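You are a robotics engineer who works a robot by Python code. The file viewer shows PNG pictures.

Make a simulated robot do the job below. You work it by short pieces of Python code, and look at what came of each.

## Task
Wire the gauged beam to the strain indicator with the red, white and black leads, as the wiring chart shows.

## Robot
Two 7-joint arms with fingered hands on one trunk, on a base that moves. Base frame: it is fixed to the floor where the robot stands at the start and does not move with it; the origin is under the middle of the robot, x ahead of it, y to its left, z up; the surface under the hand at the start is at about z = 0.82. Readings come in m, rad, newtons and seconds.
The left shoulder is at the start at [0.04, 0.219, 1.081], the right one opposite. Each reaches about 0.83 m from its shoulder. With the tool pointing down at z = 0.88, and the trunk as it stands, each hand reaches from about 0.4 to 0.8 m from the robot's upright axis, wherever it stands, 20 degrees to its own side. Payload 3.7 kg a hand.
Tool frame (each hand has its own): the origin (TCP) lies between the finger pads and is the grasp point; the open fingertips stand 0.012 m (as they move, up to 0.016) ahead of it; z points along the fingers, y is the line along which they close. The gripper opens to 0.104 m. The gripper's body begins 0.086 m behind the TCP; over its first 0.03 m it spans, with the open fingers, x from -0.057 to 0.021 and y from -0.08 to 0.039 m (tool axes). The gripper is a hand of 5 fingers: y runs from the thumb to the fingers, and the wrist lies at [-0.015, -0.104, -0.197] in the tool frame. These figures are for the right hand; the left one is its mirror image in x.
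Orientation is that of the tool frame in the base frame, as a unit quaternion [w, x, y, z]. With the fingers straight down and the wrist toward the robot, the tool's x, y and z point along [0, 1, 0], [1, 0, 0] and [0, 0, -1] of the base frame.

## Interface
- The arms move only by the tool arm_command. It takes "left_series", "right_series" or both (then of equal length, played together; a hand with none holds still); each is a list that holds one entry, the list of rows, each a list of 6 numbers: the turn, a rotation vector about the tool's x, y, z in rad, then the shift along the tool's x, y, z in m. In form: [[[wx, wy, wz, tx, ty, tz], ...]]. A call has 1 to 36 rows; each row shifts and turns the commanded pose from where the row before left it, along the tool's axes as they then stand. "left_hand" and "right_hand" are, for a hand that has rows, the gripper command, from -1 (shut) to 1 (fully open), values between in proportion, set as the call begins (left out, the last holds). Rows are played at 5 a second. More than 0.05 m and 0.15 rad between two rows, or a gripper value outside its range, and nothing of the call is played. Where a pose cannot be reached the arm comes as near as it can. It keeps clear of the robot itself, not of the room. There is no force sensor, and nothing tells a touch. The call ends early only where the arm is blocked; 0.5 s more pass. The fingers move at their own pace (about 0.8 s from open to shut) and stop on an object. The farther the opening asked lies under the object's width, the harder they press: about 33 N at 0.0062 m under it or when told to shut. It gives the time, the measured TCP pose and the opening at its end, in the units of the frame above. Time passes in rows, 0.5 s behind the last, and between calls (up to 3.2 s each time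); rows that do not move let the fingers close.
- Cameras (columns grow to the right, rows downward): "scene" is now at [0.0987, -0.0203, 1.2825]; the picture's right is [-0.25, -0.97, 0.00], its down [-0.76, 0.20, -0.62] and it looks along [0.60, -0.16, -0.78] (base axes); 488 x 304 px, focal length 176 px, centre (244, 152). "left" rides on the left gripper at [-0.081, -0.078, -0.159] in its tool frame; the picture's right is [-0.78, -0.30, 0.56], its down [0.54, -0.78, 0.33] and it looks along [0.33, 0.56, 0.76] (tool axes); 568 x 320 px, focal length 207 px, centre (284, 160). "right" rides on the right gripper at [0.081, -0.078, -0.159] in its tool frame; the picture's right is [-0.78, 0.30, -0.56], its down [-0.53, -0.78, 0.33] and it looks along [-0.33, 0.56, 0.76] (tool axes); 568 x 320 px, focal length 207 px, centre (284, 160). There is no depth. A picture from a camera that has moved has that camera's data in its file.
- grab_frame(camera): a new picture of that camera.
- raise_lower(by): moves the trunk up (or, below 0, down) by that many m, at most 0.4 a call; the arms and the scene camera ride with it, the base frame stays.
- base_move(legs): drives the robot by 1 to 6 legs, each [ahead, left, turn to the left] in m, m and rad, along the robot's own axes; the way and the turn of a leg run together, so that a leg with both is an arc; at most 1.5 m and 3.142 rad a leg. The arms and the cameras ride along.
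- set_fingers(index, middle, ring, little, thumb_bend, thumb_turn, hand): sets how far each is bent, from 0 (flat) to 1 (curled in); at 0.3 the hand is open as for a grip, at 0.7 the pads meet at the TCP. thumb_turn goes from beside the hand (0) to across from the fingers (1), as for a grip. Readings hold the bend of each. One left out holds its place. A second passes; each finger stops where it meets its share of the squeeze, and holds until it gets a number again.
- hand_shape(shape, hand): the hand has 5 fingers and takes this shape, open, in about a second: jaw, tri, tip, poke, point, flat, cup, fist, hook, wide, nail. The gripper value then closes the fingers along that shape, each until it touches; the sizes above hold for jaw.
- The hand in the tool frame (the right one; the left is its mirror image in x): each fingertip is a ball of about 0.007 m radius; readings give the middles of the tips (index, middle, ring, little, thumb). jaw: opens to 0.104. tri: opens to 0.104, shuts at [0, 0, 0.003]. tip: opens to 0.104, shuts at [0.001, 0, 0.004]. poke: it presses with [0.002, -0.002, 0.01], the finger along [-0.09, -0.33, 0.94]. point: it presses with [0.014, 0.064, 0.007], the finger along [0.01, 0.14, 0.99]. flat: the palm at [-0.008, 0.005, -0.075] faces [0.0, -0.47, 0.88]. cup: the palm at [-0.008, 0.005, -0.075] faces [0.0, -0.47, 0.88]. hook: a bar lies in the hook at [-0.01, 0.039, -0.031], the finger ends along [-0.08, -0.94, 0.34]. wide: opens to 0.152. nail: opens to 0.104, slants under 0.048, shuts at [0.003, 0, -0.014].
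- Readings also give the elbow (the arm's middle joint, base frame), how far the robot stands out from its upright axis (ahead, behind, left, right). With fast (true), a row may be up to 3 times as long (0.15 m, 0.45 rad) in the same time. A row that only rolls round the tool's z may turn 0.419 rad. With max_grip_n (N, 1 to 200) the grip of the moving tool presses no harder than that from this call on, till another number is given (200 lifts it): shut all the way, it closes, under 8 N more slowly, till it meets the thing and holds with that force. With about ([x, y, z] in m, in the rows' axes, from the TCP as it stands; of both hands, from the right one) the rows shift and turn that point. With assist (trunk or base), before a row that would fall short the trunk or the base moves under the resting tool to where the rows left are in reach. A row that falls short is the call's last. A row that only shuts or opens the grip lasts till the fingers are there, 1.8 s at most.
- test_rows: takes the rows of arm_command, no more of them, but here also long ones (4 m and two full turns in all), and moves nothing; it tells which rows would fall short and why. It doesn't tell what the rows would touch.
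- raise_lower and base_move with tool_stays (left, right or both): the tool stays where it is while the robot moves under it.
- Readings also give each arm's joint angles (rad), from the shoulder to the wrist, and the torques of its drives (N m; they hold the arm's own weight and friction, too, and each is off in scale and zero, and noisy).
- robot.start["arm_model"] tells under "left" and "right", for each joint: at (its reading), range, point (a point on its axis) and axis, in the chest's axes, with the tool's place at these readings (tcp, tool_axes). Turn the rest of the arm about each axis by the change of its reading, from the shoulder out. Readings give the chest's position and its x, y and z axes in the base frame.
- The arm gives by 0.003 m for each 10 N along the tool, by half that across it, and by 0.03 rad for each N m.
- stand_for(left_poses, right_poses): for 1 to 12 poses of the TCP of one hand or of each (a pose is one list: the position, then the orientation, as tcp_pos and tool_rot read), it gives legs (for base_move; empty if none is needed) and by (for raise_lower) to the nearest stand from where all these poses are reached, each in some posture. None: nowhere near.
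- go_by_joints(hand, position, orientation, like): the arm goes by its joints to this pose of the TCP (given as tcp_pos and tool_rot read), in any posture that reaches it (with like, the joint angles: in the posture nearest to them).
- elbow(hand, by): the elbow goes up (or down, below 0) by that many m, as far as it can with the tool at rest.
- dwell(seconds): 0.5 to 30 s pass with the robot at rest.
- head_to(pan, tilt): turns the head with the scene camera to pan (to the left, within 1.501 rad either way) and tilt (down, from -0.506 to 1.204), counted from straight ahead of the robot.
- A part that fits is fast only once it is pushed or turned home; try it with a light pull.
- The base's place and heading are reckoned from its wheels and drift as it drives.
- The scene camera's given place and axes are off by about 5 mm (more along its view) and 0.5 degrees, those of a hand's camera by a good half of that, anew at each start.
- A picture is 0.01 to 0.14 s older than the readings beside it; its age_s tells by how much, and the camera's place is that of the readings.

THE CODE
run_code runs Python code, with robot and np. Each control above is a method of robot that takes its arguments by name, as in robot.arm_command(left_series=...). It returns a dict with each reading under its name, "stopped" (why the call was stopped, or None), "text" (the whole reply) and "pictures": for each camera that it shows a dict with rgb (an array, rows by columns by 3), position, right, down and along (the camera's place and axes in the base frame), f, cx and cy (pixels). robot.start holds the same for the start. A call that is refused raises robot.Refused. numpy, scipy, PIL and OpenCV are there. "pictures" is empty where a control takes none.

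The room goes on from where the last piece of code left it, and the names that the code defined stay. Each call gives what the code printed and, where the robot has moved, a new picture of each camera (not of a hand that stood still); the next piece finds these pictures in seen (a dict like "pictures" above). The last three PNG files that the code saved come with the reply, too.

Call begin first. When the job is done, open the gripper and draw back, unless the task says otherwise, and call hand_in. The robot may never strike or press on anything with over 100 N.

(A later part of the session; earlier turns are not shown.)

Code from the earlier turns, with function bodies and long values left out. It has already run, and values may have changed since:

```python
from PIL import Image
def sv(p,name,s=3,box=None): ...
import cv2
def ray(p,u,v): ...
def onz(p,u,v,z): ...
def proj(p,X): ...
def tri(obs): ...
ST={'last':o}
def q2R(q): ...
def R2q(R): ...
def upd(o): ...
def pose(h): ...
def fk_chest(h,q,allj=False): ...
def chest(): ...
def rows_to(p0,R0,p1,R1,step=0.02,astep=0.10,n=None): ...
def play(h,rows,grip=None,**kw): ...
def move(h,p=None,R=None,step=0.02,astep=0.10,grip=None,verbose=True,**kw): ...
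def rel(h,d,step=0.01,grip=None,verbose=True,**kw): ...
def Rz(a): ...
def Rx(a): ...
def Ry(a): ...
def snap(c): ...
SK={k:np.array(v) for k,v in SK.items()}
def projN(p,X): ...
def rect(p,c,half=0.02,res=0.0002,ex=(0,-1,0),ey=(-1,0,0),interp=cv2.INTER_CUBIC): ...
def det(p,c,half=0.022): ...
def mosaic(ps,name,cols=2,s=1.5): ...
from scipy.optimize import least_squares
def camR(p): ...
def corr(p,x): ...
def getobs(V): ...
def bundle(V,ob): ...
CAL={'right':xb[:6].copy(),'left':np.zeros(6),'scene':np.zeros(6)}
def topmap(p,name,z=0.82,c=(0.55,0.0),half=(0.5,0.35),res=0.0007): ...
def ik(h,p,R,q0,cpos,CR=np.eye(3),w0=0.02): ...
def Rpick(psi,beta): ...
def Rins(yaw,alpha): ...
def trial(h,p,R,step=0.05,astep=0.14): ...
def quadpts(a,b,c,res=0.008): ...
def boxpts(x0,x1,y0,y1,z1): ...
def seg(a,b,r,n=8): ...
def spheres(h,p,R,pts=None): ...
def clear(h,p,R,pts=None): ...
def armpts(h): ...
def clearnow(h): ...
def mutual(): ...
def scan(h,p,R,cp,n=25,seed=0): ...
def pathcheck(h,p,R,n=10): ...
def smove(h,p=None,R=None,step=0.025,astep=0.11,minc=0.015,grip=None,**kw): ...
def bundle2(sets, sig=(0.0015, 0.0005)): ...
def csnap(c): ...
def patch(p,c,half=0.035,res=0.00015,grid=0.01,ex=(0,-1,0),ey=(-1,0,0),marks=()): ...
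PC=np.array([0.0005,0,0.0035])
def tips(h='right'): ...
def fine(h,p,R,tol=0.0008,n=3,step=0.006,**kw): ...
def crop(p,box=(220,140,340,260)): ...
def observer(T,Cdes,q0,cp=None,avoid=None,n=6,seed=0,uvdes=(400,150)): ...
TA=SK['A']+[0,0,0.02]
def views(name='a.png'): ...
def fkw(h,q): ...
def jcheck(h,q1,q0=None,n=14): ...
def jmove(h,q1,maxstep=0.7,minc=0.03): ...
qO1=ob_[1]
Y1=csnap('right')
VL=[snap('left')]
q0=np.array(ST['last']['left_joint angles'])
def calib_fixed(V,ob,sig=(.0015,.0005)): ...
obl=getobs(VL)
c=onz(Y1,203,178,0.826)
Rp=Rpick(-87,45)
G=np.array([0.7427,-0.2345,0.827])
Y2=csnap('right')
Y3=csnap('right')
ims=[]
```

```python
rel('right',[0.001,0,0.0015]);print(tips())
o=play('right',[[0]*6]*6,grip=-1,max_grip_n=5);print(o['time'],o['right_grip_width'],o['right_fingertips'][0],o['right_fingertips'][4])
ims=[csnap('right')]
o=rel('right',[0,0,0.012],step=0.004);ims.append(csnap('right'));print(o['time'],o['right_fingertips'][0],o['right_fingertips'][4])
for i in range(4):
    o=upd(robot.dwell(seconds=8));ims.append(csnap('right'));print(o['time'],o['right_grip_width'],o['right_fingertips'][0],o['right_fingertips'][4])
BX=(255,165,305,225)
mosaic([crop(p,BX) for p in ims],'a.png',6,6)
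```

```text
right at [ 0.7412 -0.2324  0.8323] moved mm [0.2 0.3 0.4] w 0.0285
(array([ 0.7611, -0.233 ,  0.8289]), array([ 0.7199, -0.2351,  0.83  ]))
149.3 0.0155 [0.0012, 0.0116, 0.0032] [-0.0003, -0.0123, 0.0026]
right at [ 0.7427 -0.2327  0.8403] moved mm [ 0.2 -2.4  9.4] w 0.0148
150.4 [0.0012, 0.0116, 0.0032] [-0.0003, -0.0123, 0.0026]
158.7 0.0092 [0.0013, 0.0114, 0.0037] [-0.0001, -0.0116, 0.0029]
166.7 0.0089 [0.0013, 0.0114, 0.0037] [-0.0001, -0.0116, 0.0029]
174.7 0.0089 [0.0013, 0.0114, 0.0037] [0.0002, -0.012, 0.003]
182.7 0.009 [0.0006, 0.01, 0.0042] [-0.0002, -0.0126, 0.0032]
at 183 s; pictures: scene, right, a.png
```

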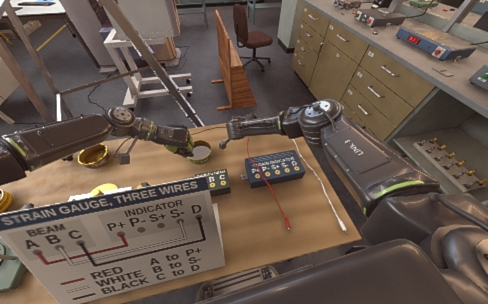

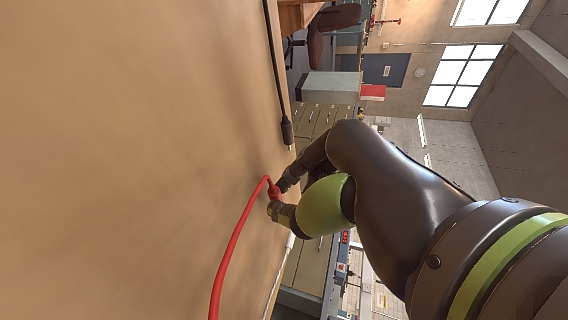

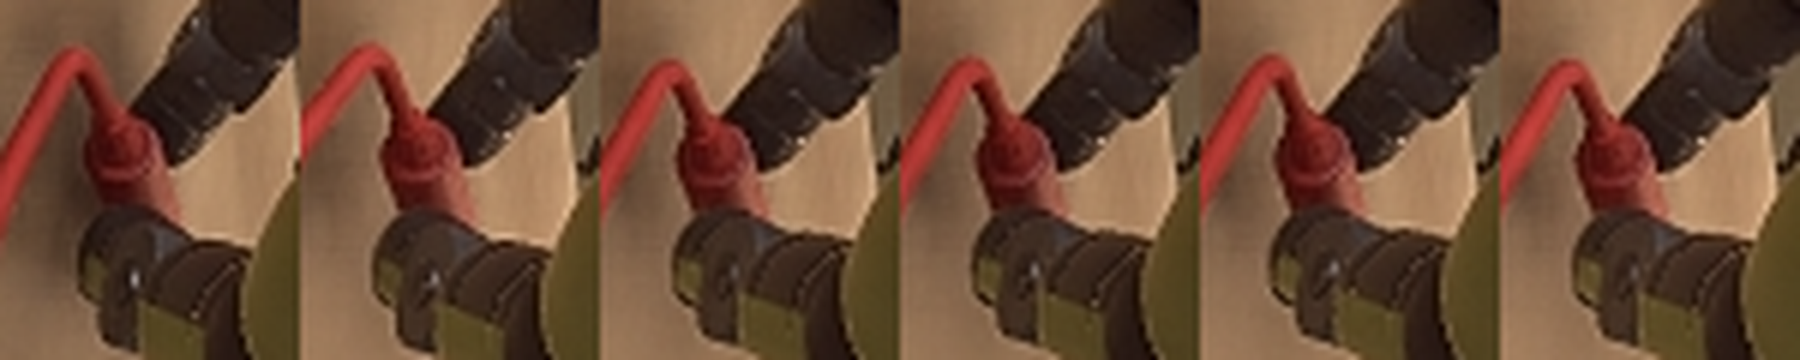

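```python
smove('right',[0.72,-0.20,0.92],Rins(10,-20),step=0.025,astep=0.1)
smove('right',[0.60,-0.07,0.96],Rins(30,45),step=0.02,astep=0.1)
sc,r_=views();l_=csnap('left');sv(l_,'b.png',4,(200,0,480,220))
mosaic([crop(ims[-1],BX),crop(r_,BX)],'c.png',2,8)
```

```text
right at [ 0.7185 -0.1982  0.9193] err mm [-1.5  1.8 -0.7] ang 0.0067 w 0.009 q [1.496, 0.562, -1.836, 1.457, 0.773, -1.063, 0.932]
right at [ 0.5991 -0.0712  0.9602] err mm [-0.9 -1.2  0.2] ang 0.0113 w 0.0088 q [1.131, 0.799, -1.36, 1.546, 1.997, -0.698, 0.106]
at 188 s; pictures: scene, right, a.png, b.png, c.png
```

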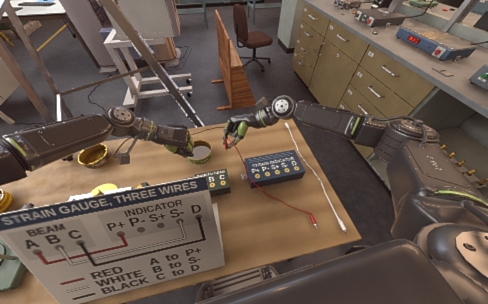

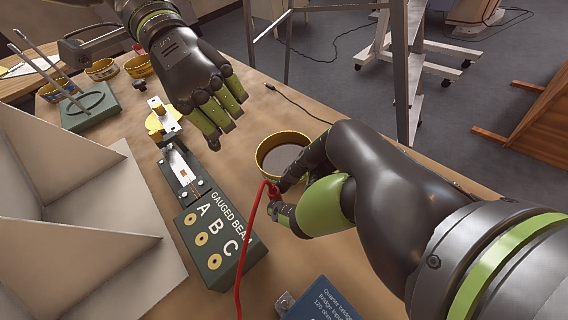

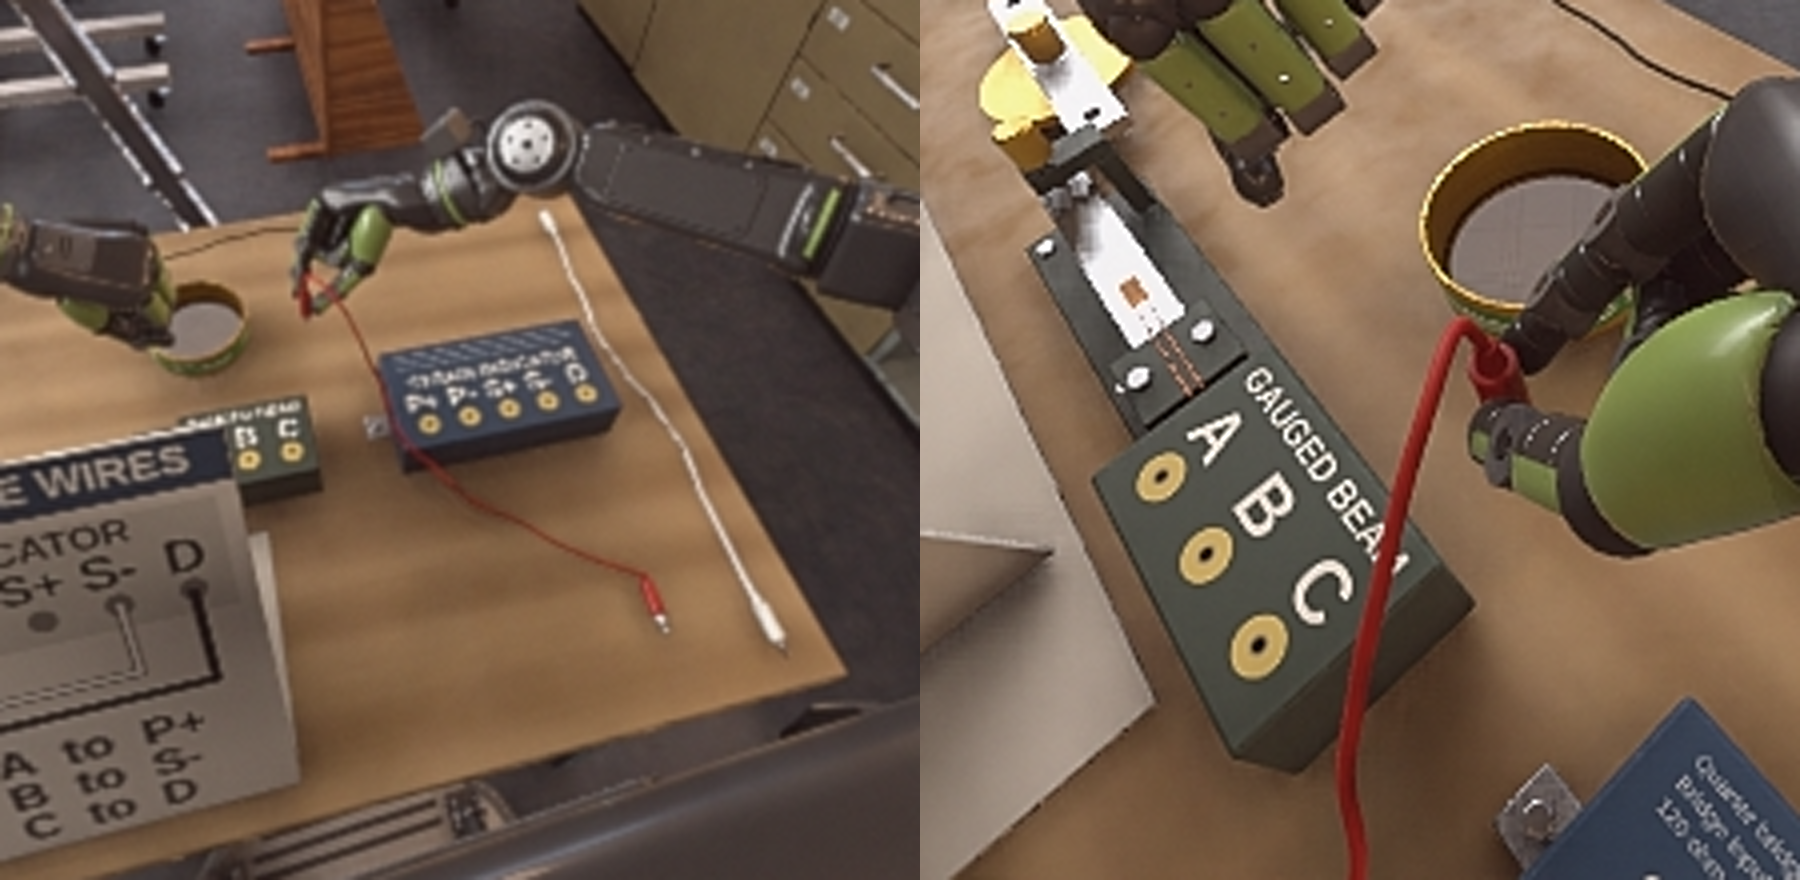

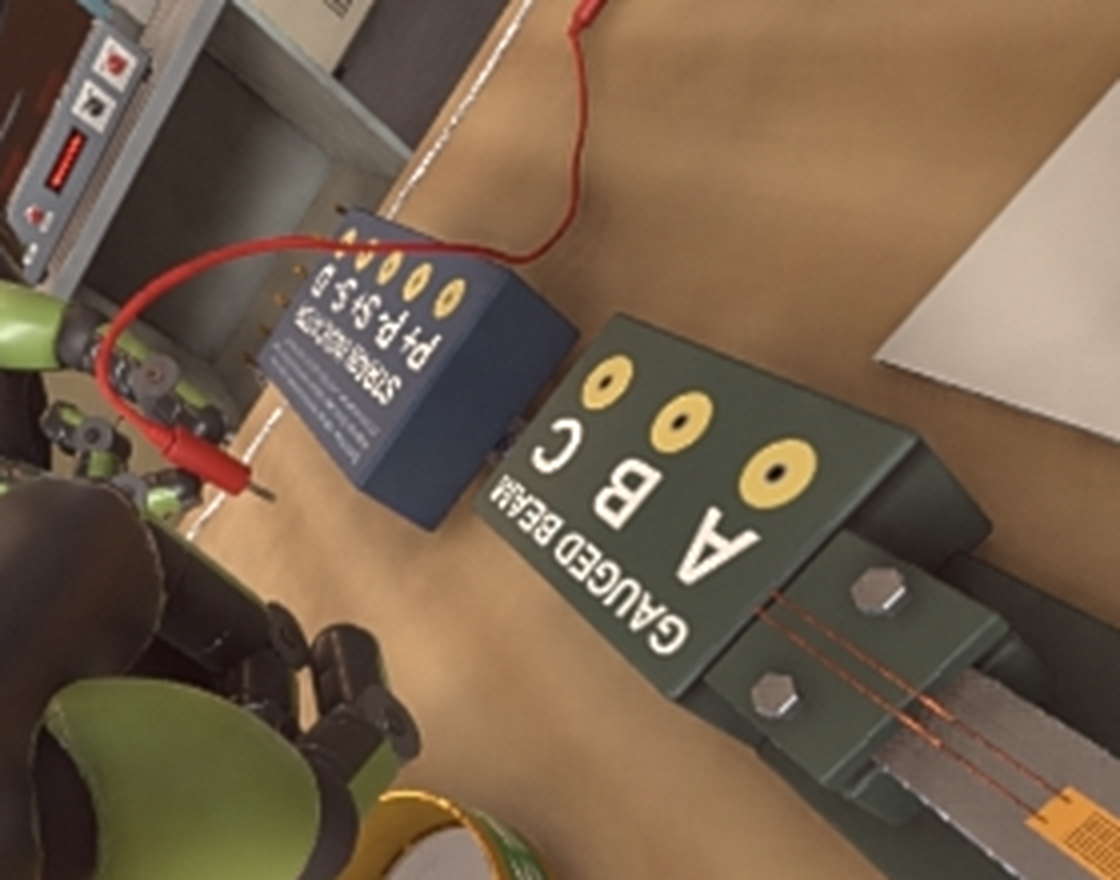

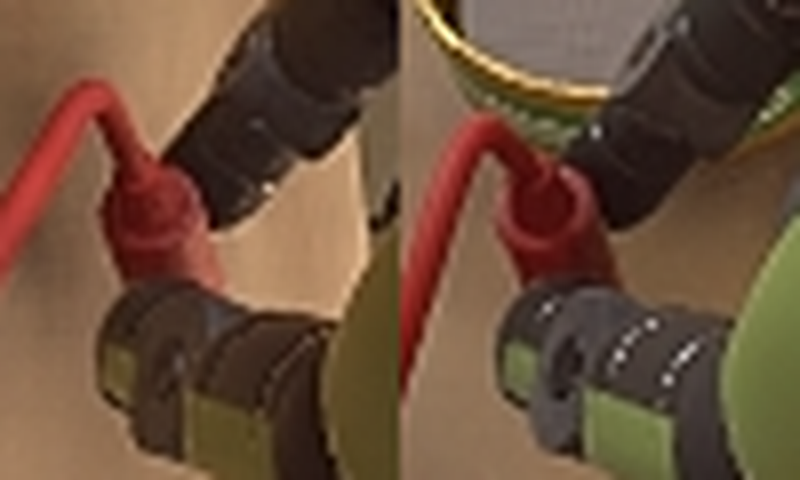

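```python
def pair():
    return dict(l=csnap('left'),r=csnap('right'),pose=pose('right'))
d0=np.array([-.7071,0,.7071]);m0=PC+0.001*d0+0.0015*np.array([.7071,0,.7071])
def tcp_for(tip,R,m,d): return np.array(tip)-R@(m+0.028*d)
OBS=[]
for yaw,off in [(55,[0.01,-0.04,0.025]),(5,[0.03,-0.05,0.025]),(30,[0,0,0.014])]:
    R=Rins(yaw,45)
    if smove('right',tcp_for(SK['A']+off,R,m0,d0),R,step=0.02,astep=0.1): OBS.append(pair())
def outline(p,c,d):
    # silhouette segments of the plug model in picture p
    segs=[];v=c-p['position'];n=np.cross(d,v);n/=np.linalg.norm(n);b=np.cross(d,n)
    for s0,s1,r in [(-.014,.014,.006),(.014,.028,.002),(-.022,-.014,.0032)]:
        for sg in (1,-1): segs.append(np.array([c+d*s0+sg*r*n,c+d*s1+sg*r*n]))
    th=np.linspace(0,2*np.pi,25)
    for s_,r in [(-.014,.006),(.014,.006),(.028,.001)]: segs.append(c+d*s_+r*(np.cos(th)[:,None]*n+np.sin(th)[:,None]*b))
    return [projN(p,s_)[0] for s_ in segs]
def overlay(p,c,d,half=30,sc=9,draw=True,extra=()):
    u,v=proj(p,c+d*0.004);u0,v0=int(u)-half,int(v)-half
    M=np.array([[sc,0,(0.5-u0)*sc-0.5],[0,sc,(0.5-v0)*sc-0.5]],float)
    im=cv2.warpAffine(p['rgb'],M,(2*half*sc,2*half*sc),flags=cv2.INTER_CUBIC)
    if draw:
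        for s_ in outline(p,c,d): cv2.polylines(im,[np.round(((s_-[u0,v0])*sc-0.5)*16).astype('i4')],False,(0,255,255),1,cv2.LINE_AA,4)
    for X in extra:
        q=(proj(p,X)-[u0,v0])*sc;cv2.drawMarker(im,(int(q[0]),int(q[1])),(0,255,0),cv2.MARKER_CROSS,10,1)
    return im
def showfit(OBS,m,d,name='a.png',sc=9):
    ims=[]
    for cam in 'lr':
        for o_ in OBS:
            p,R=o_['pose'];ims.append(overlay(o_[cam],p+R@m,R@d,sc=sc,extra=SK.values()))
    mosaic(ims,name,len(OBS),1)
showfit(OBS,m0,d0)
```

```text
right at [0.5209 0.0043 0.9263] err mm [ 1.6 -0.3  0.1] ang 0.0018 w 0.0088 q [1.059, 0.583, -1.349, 1.482, 2.037, -0.915, -0.175]
   near: {'beam': (0.049, 6)}
right at [ 0.5343 -0.0084  0.9262] err mm [-1.9 -1.2 -0. ] ang 0.0094 w 0.0079 q [0.805, 0.782, -1.262, 2.039, 0.553, -0.679, 1.56]
right at [0.5111 0.0443 0.9152] err mm [ 3.2  0.9 -0. ] ang 0.0016 w 0.0079 q [1.129, 0.667, -1.595, 1.836, 1.276, -0.412, 0.878]
   near: {'beam': (0.037, 6)}
at 193 s; pictures: scene, right, a.png
```

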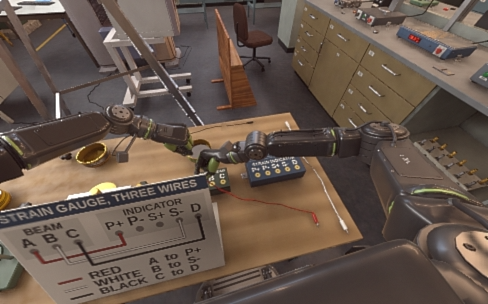

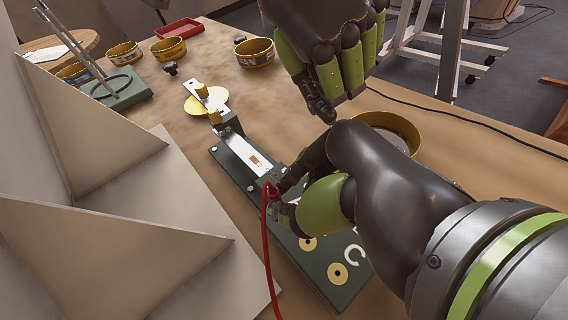

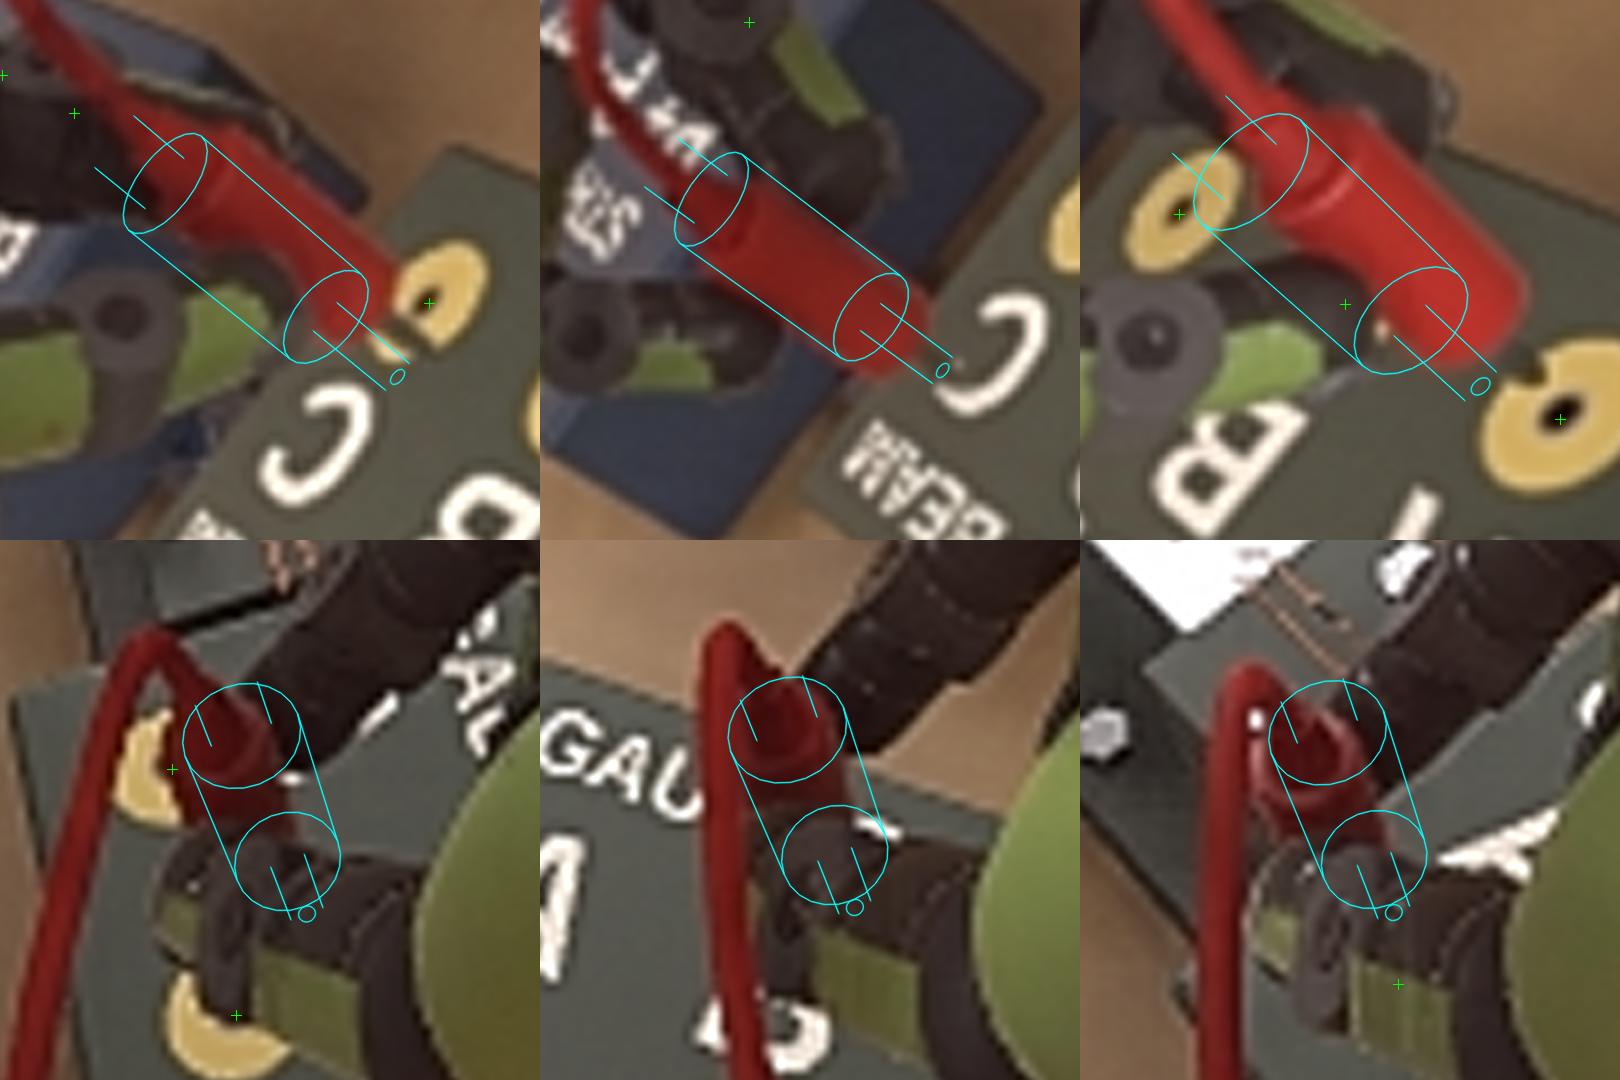

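```python
def pnp(p,keys=None,verbose=True):
    ob=[]
    for k in (keys or SK):
        d=det(p,SK[k],0.016)
        if d and d[2]<0.005 and 0.0084<d[1]<0.0096: ob.append((k,proj(p,d[0])))
    if not ob:
        if verbose: print('pnp: no sockets')
        return p
    def res(x):
        q=corr(p,x);return np.r_[np.concatenate([(proj(q,SK[k])-uv)/0.1 for k,uv in ob]),x[:3]/0.002,x[3:]/0.0007]
    s_=least_squares(res,np.zeros(6),x_scale=.001)
    if verbose: print('pnp',[k for k,_ in ob],np.round(s_.x*1000,1))
    return corr(p,s_.x)
def zoom(p,u,v,half=28,sc=15,gam=0.8,plug=None,extra=(),ticks=True):
    u0,v0=int(u)-half,int(v)-half
    M=np.array([[sc,0,(0.5-u0)*sc-0.5],[0,sc,(0.5-v0)*sc-0.5]],float)
    im=cv2.warpAffine(p['rgb'],M,(2*half*sc,2*half*sc),flags=cv2.INTER_CUBIC);im=(255*(im/255.)**gam).astype('u1')
    if plug is not None:
        for s_ in outline(p,*plug): cv2.polylines(im,[np.round(((s_-[u0,v0])*sc-0.5)*16).astype('i4')],False,(0,255,255),1,cv2.LINE_AA,4)
    for X in extra:
        q=(proj(p,X)-[u0,v0])*sc;cv2.drawMarker(im,(int(q[0]),int(q[1])),(0,255,0),cv2.MARKER_CROSS,12,1)
    return im,(u0,v0,sc)
cur=OBS[-1];cur['l']=pnp(cur['l']);cur['r']=pnp(cur['r'])
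Z={}
def zooms(cur,cw,dw,plug=False,name='a.png',gam=0.8):
    a,Z['l']=zoom(cur['l'],*proj(cur['l'],cw+dw*0.01),half=30,sc=15,gam=gam,plug=(cw,dw) if plug else None,extra=SK.values())
    b,Z['r']=zoom(cur['r'],*proj(cur['r'],cw-dw*0.008),half=18,sc=25,gam=gam,plug=(cw,dw) if plug else None,extra=SK.values())
    Image.fromarray(np.hstack([a,b])).save(name)
def pk(cam,x,y):
    u0,v0,sc=Z[cam]
    if cam=='r': x-=900
    return np.array([u0+x/sc,v0+y/sc])
p,R=cur['pose'];zooms(cur,p+R@m0,R@d0)
```

```text
pnp ['A'] [-0.4 -0.5  0.1 -0.2  0.2  0.2]
pnp ['C'] [-0.5 -0.2  0.3 -0.2  0.3 -0.1]
at 193 s; pictures: a.png
```

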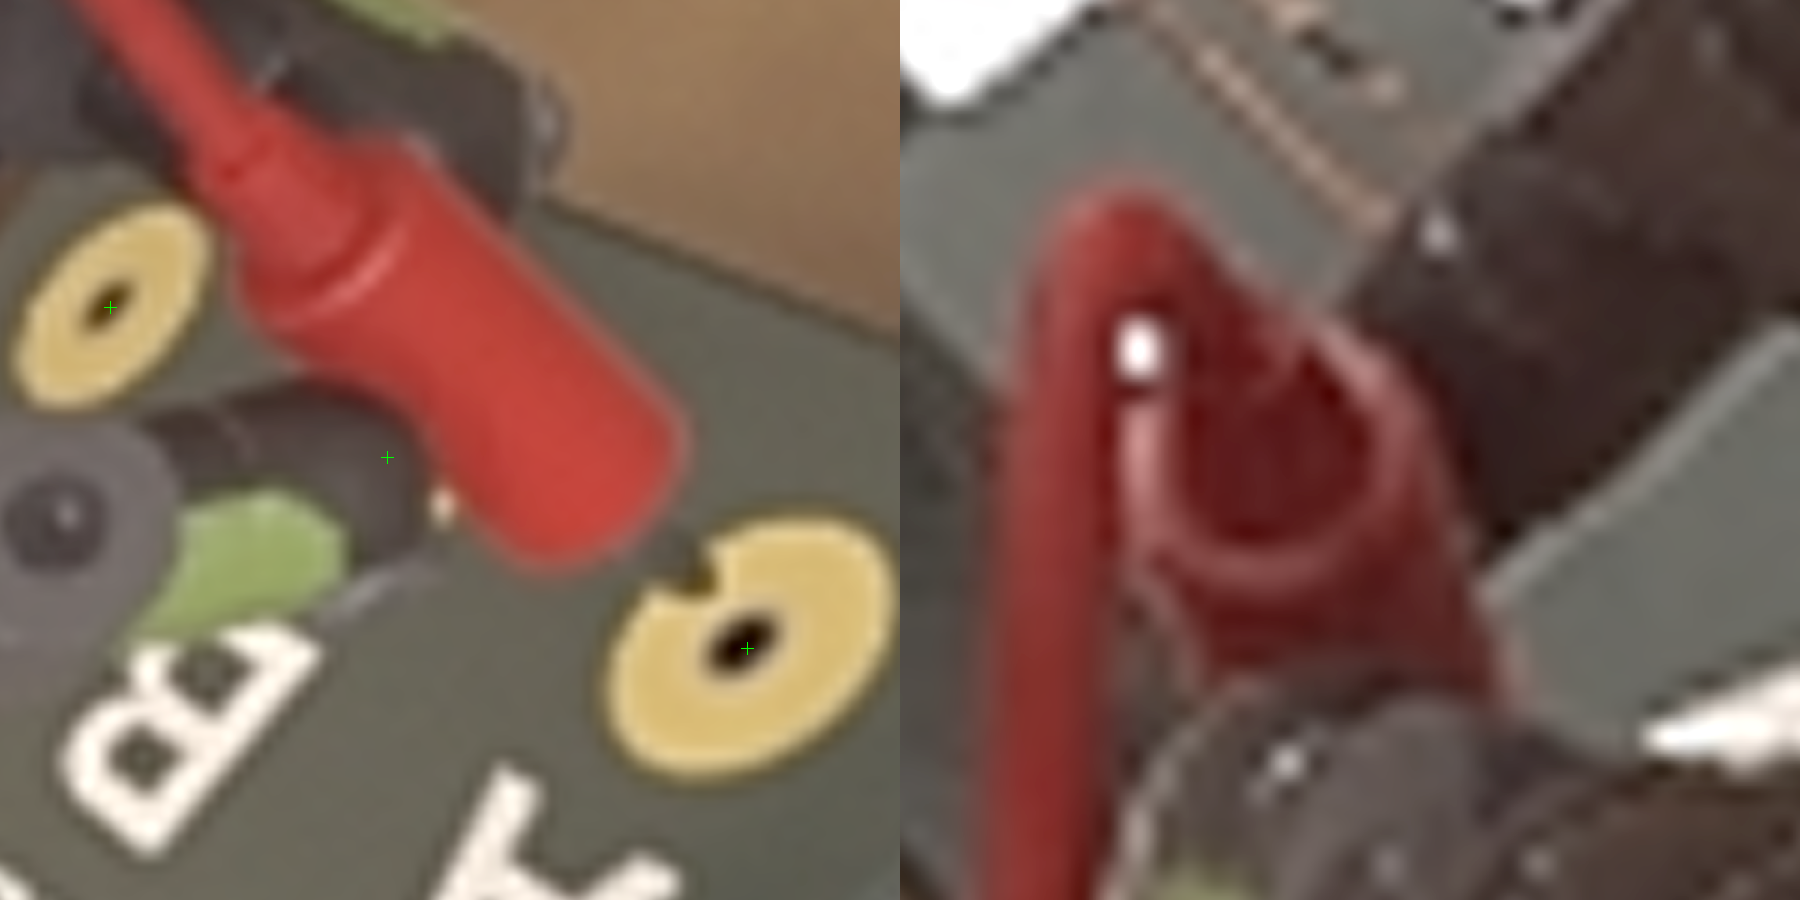

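```python
def solveplug(cur,lrear,ltip,rrear,L=0.042):
    Pr,e=tri([(cur['l'],*lrear),(cur['r'],*rrear)]);o_,dv=ray(cur['l'],*ltip)
    b=(o_-Pr)@dv;disc=b*b-((o_-Pr)@(o_-Pr)-L*L);T=o_+dv*(-b+np.sqrt(disc));d=(T-Pr)/L
    print('rear',Pr,e,'tip',T,'dir',d,'tilt deg',np.degrees(np.arccos(-d[2])))
    return Pr+0.014*d,d,T
for L in (0.041,0.042,0.043):
    cw,dw,T=solveplug(cur,pk('l',325,232),pk('l',708,592),pk('r',1272,455),L);print((T-SK['A'])*1000)
cw,dw,T=solveplug(cur,pk('l',325,232),pk('l',708,592),pk('r',1272,455))
print('in tool',R.T@(cw-p),R.T@dw,ST['last']['right_fingertips'])
zooms(cur,cw,dw,True)
ql=np.array(ST['last']['left_joint angles']);av=spheres('right',*pose('right'),armpts('right'))
for Cd in ([0.63,0.17,1.0],[0.67,0.11,1.0]):
    for uvd in [(400,60),(460,100)]:
        ob_=observer(TA,np.array(Cd),ql,avoid=av,n=2,uvdes=uvd)
```

```text
rear [0.5058 0.0497 0.9222] [array([-0., -0.]), array([ 0., -0.])] tip [0.506  0.0513 0.8812] dir [ 0.0031  0.0378 -0.9993] tilt deg 2.1752149510556684
[ 0.1907  4.1645 11.085 ]
rear [0.5058 0.0497 0.9222] [array([-0., -0.]), array([ 0., -0.])] tip [0.5058 0.0504 0.8802] dir [-0.0022  0.0153 -0.9999] tilt deg 0.8832222787672915
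[-0.0273  3.2543 10.0604]
rear [0.5058 0.0497 0.9222] [array([-0., -0.]), array([ 0., -0.])] tip [0.5055 0.0495 0.8792] dir [-0.0071 -0.0058 -1.    ] tilt deg 0.5260537869384334
[-0.2407  2.3631  9.0573]
rear [0.5058 0.0497 0.9222] [array([-0., -0.]), array([ 0., -0.])] tip [0.5058 0.0504 0.8802] dir [-0.0022  0.0153 -0.9999] tilt deg 0.8832222787672915
in tool [ 0.0003 -0.0018  0.0103] [-0.6969  0.0044  0.7172] [[0.0006, 0.01, 0.0042], [-0.0089, -0.0036, -0.0536], [-0.0253, -0.0056, -0.0602], [-0.0358, -0.0066, -0.0667], [0.0, -0.0124, 0.0027]]
cost 0.87 q [ 1.56  0.27 -2.03  0.95  2.67 -1.01 -2.22] tcp [0.668 0.019 0.913] cam [0.615 0.17  1.024] uv [360.  11.] dist 0.212 elb [0.45 0.29 1.2 ] {'chart': 0.055, 'beam': 0.1, 'ind': 0.148, 'sieve': 0.078, 'stuff': 0.153, 'table': 0.118}
cost 0.87 q [ 1.56  0.27 -2.03  0.95  2.67 -1.01 -2.22] tcp [0.668 0.019 0.913] cam [0.615 0.17  1.024] uv [360.  11.] dist 0.212 elb [0.45 0.29 1.2 ] {'chart': 0.055, 'beam': 0.1, 'ind': 0.148, 'sieve': 0.078, 'stuff': 0.153, 'table': 0.118}
cost 2.06 q [ 1.57  0.31 -2.2   0.89  2.67 -0.89 -1.33] tcp [0.677 0.102 0.874] cam [0.597 0.161 1.041] uv [469.  35.] dist 0.210 elb [0.45 0.3  1.2 ] {'chart': 0.055, 'beam': 0.093, 'ind': 0.215, 'sieve': 0.035, 'stuff': 0.132, 'table': 0.075}
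cost 2.19 q [ 1.57  0.43 -2.2   0.98  2.53 -0.85 -0.84] tcp [0.661 0.149 0.866] cam [0.603 0.168 1.051] uv [504.  71.] dist 0.223 elb [0.44 0.34 1.21] {'chart': 0.055, 'beam': 0.075, 'ind': 0.263, 'sieve': 0.035, 'stuff': 0.09, 'table': 0.06}
cost 2.16 q [ 1.56  0.06 -2.03  0.71  2.67 -1.2  -2.42] tcp [ 0.675 -0.034  0.932] cam [0.652 0.126 1.041] uv [371. -25.] dist 0.225 elb [0.46 0.22 1.2 ] {'chart': 0.054, 'beam': 0.112, 'ind': 0.125, 'sieve': 0.099, 'stuff': 0.197, 'table': 0.135}
cost 2.44 q [ 1.57  0.04 -2.16  0.71  2.65 -1.11 -2.14] tcp [ 0.679 -0.007  0.9  ] cam [0.631 0.122 1.037] uv [382. -20.] dist 0.207 elb [0.46 0.22 1.2 ] {'chart': 0.055, 'beam': 0.096, 'ind': 0.118, 'sieve': 0.063, 'stuff': 0.2, 'table': 0.102}
cost 3.37 q [ 1.56  0.07 -2.01  0.72  2.67 -1.2  -2.25] tcp [ 0.666 -0.037  0.934] cam [0.636 0.117 1.05 ] uv [417.  -3.] dist 0.218 elb [0.46 0.22 1.2 ] {'chart': 0.054, 'beam': 0.114, 'ind': 0.124, 'sieve': 0.103, 'stuff': 0.209, 'table': 0.139}
cost 3.87 q [ 1.57  0.13 -2.31  0.68  2.67 -1.02 -1.15] tcp [0.687 0.089 0.879] cam [0.619 0.116 1.06 ] uv [512.  66.] dist 0.215 elb [0.46 0.25 1.2 ] {'chart': 0.055, 'beam': 0.108, 'ind': 0.207, 'sieve': 0.035, 'stuff': 0.166, 'table': 0.074}
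at 193 s; pictures: a.png
```

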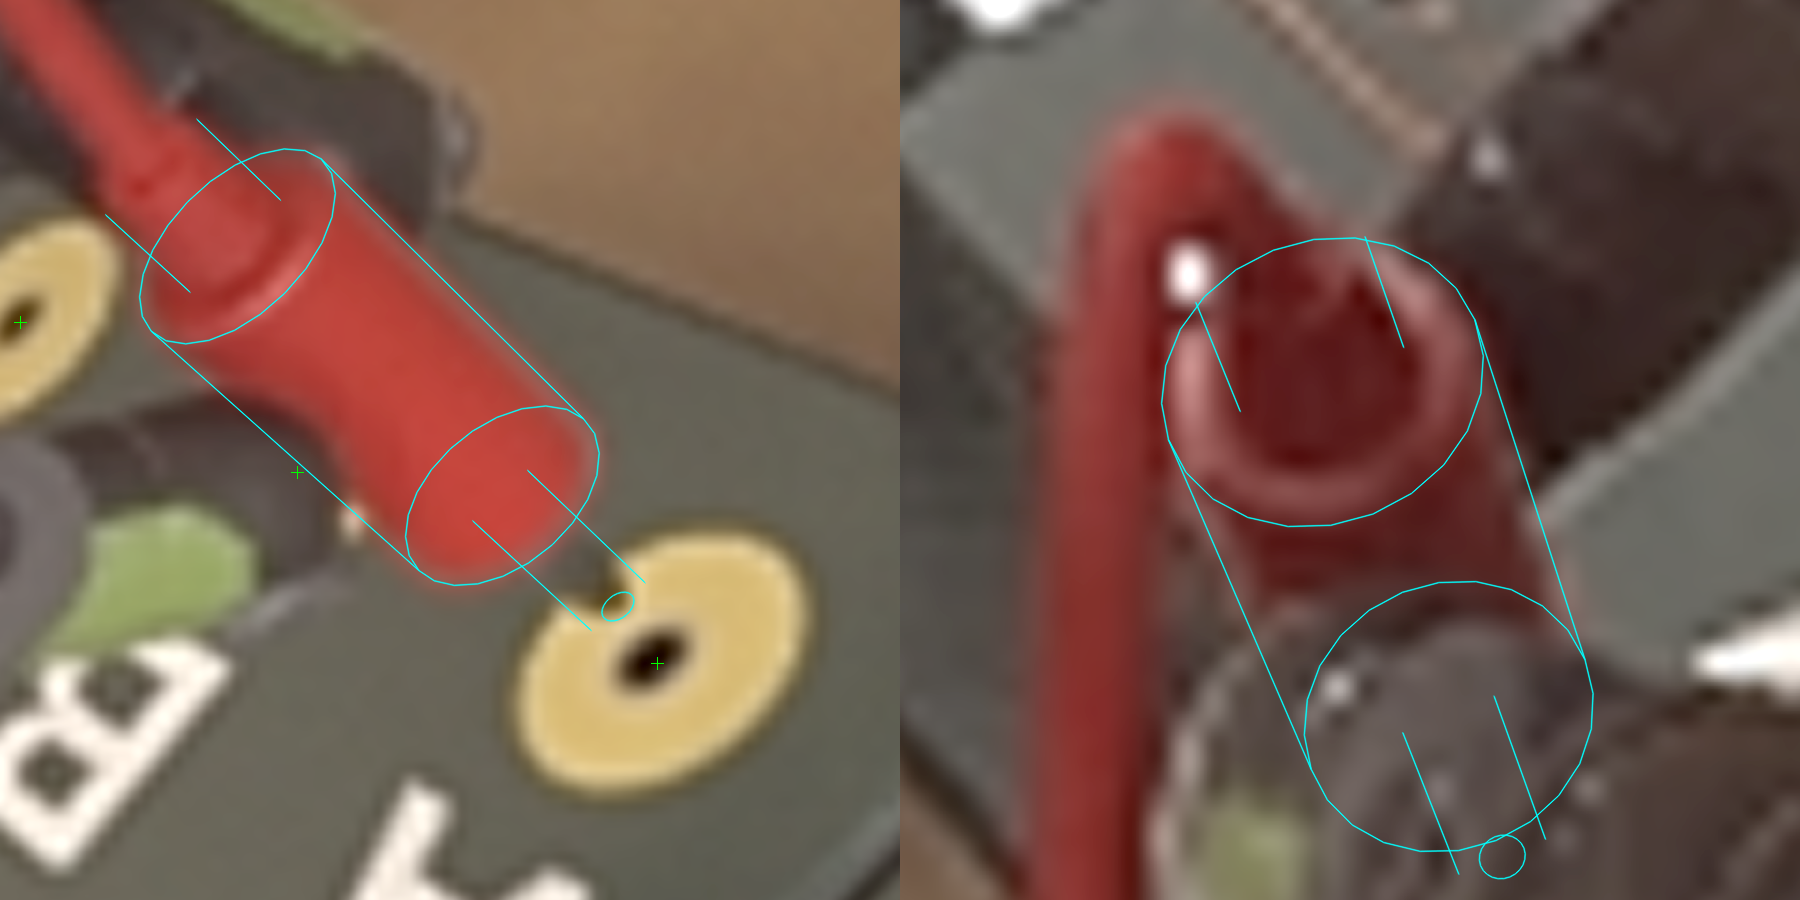

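```python
mT,dT=R.T@(cw-p),R.T@dw
def look(plug=False,name='a.png',gam=0.8):
    global cur
    cur=pair();cur['l']=pnp(cur['l']);cur['r']=pnp(cur['r']);p,R=cur['pose']
    zooms(cur,p+R@mT,R@dT,plug,name,gam);print('predicted tip',p+R@(mT+0.028*dT))
rel('right',[0,-0.0032,-0.0065],step=0.004);look()
```

```text
right at [0.5104 0.0423 0.9097] moved mm [-0.7 -2.  -5.5] w 0.0079
pnp ['A', 'C', 'P+'] [-1.1 -1.  -0.7 -0.1  0.1  0.2]
pnp ['C'] [-1.4 -0.7  0.7 -0.5  0.8 -0.3]
predicted tip [0.505  0.0484 0.8747]
at 194 s; pictures: scene, right, a.png
```

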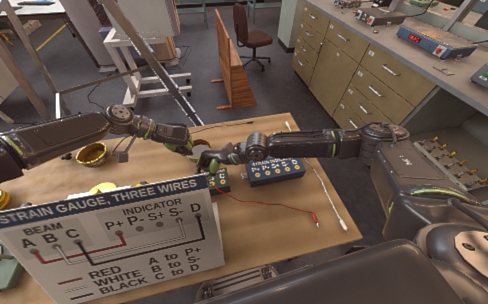

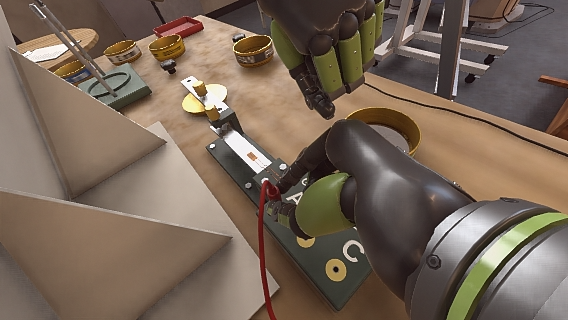

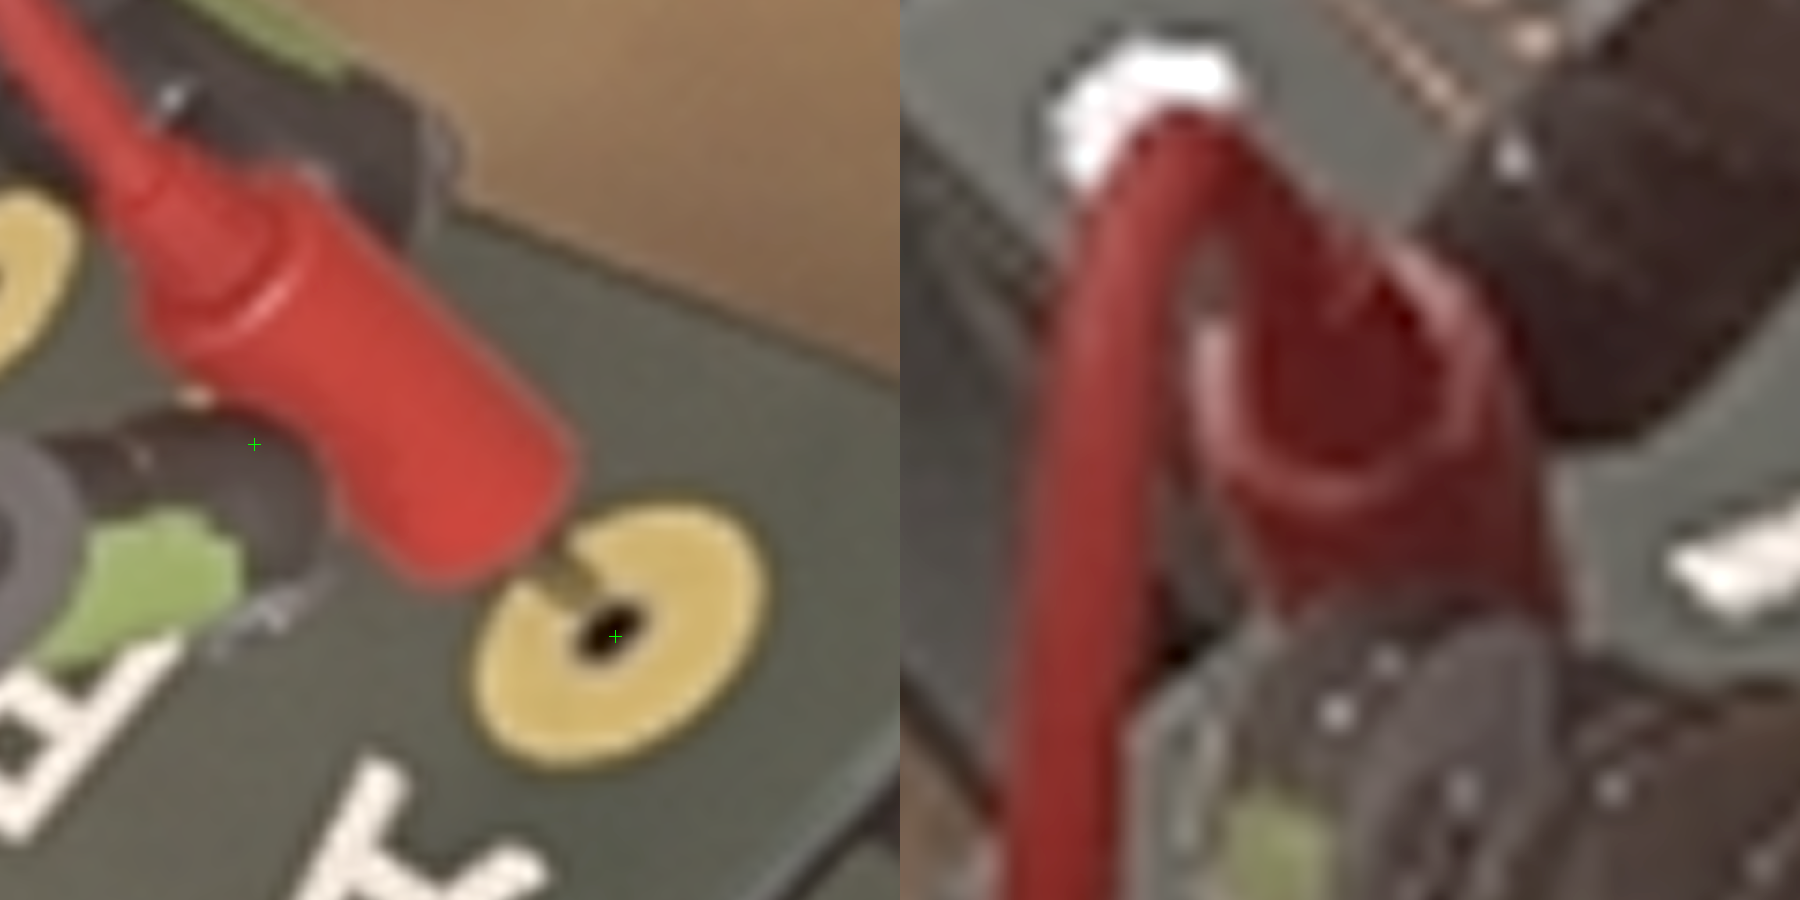

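```python
cw,dw,T=solveplug(cur,pk('l',232+4,258+3),pk('l',585+4,603+3),pk('r',1342,368));print((T-SK['A'])*1000)
p,R=cur['pose'];print('in tool',R.T@(cw-p),R.T@dw)
e=SK['A']-T;e[:2]=np.clip(e[:2],-0.002,0.002)
rel('right',[e[0],e[1],-0.0035],step=0.003);look()
```

```text
rear [0.5057 0.0479 0.9163] [array([-0.3,  0.2]), array([-0.3,  0.2])] tip [0.5056 0.0474 0.8743] dir [-0.0022 -0.0111 -0.9999] tilt deg 0.648916637882047
[-0.1733  0.2852  4.1781]
in tool [-0.0003 -0.0014  0.0102] [-0.7144 -0.0068  0.6997]
right at [0.5111 0.0408 0.9042] moved mm [ 0.7 -1.5 -5.5] w 0.0079
pnp: no sockets
pnp ['C'] [ 0.8 -0.1 -0.1  0.  -0.4  0.2]
predicted tip [0.5058 0.0469 0.8692]
at 195 s; pictures: scene, right, a.png
```

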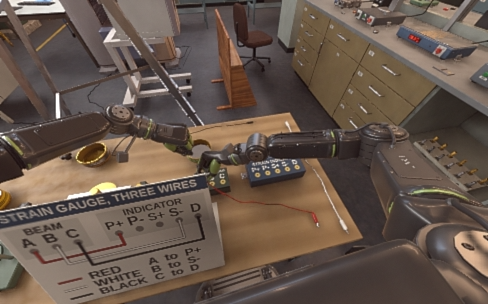

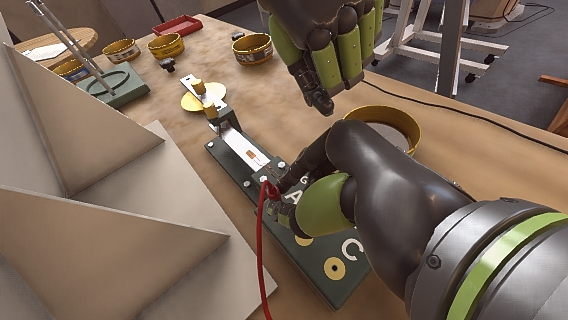

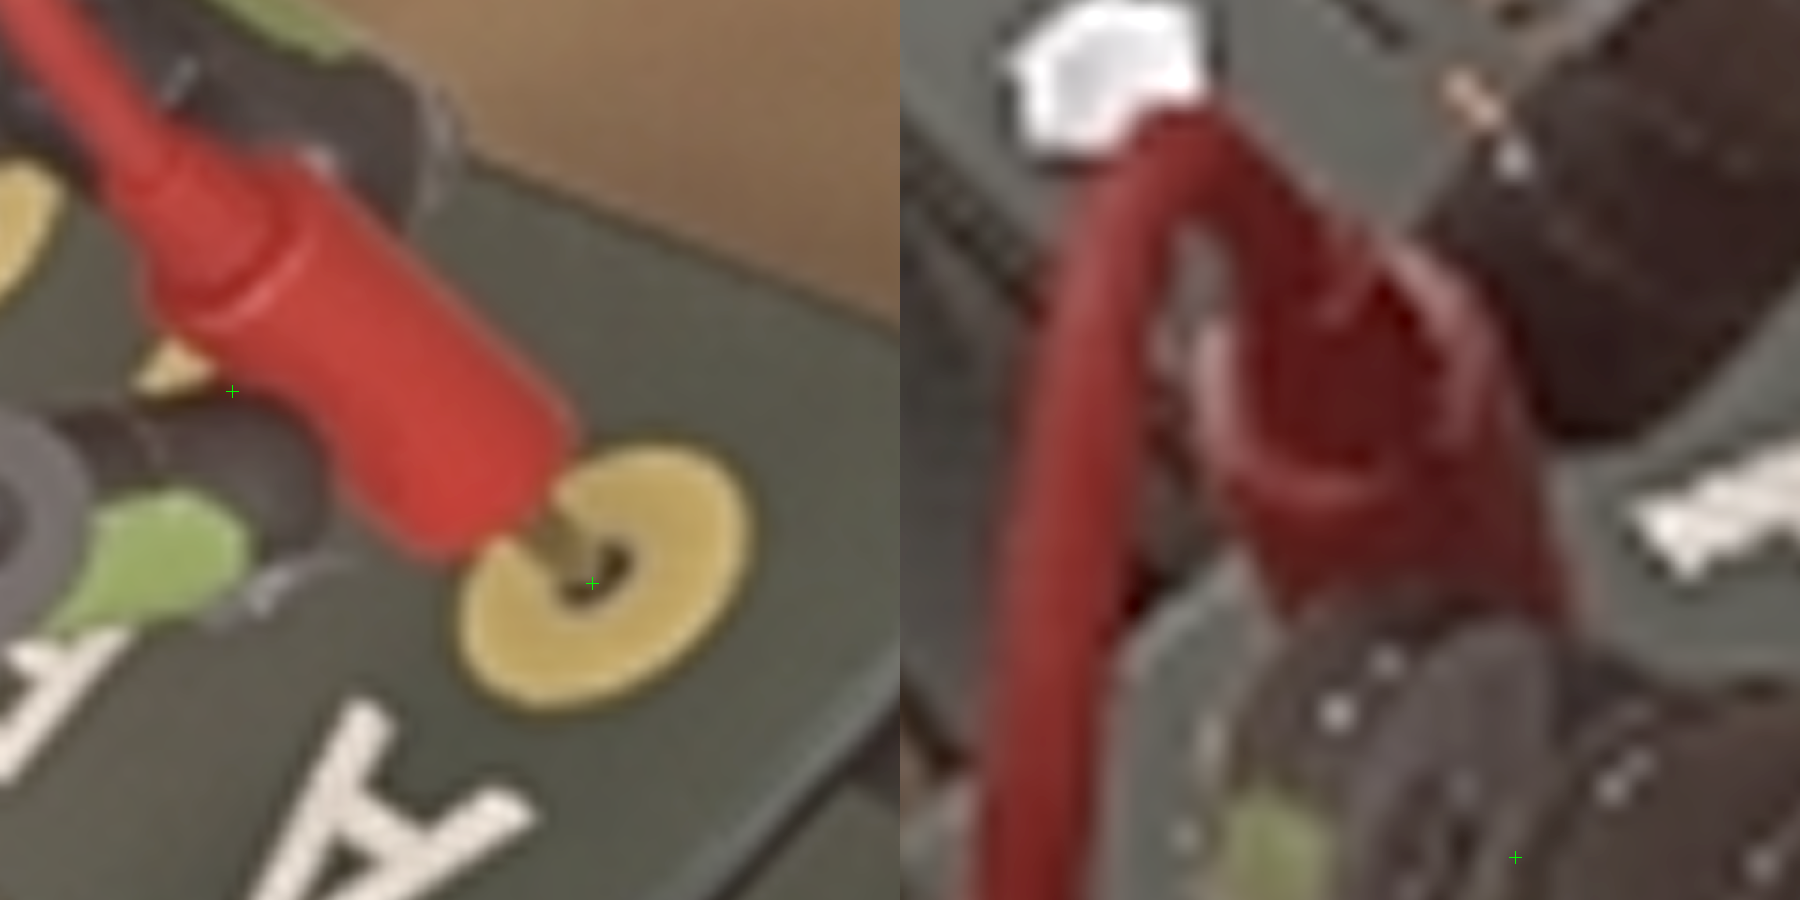

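```python
Z0=dict(Z);LZ=[cur['l']];RZ=[cur['r']]
def strip(k,name='a.png',n=4):
    u,v=proj(LZ[0],SK[k]+[0,0,0.014])
    a=[zoom(p,u,v,half=28,sc=8)[0] for p in LZ[-n:]];b=[zoom(p,277,195,half=20,sc=11)[0] for p in RZ[-n:]]
    mosaic(a+b,name,len(a),1)
def push(d,step=0.002,**kw):
    o=rel('right',d,step=step,**kw);LZ.append(csnap('left'));RZ.append(csnap('right'))
    print('   t',o['time'],'torques',o['right_joint torques'],o['right_fingertips'][0],o['right_fingertips'][4])
print(ST['last']['right_joint torques'])
push([0,0,-0.0025]);push([0,0,-0.0025]);strip('A')
```

```text
[10.8, -0.16, 6.64, 3.97, -0.06, 1.23, -0.17]
right at [0.5104 0.0427 0.9021] moved mm [-0.7  1.9 -2.1] w 0.0079
   t 195.7 torques [11.48, -0.6, 6.53, 4.07, -0.07, 1.18, -0.17] [0.0006, 0.01, 0.0042] [0.0, -0.0124, 0.0027]
right at [0.5108 0.0421 0.901 ] moved mm [ 0.4 -0.6 -1.1] w 0.0079
   t 196.5 torques [10.4, 0.05, 6.17, 3.84, -0.16, 0.72, -0.25] [0.0006, 0.01, 0.0042] [0.0009, -0.0122, 0.0031]
at 197 s; pictures: scene, right, a.png
```

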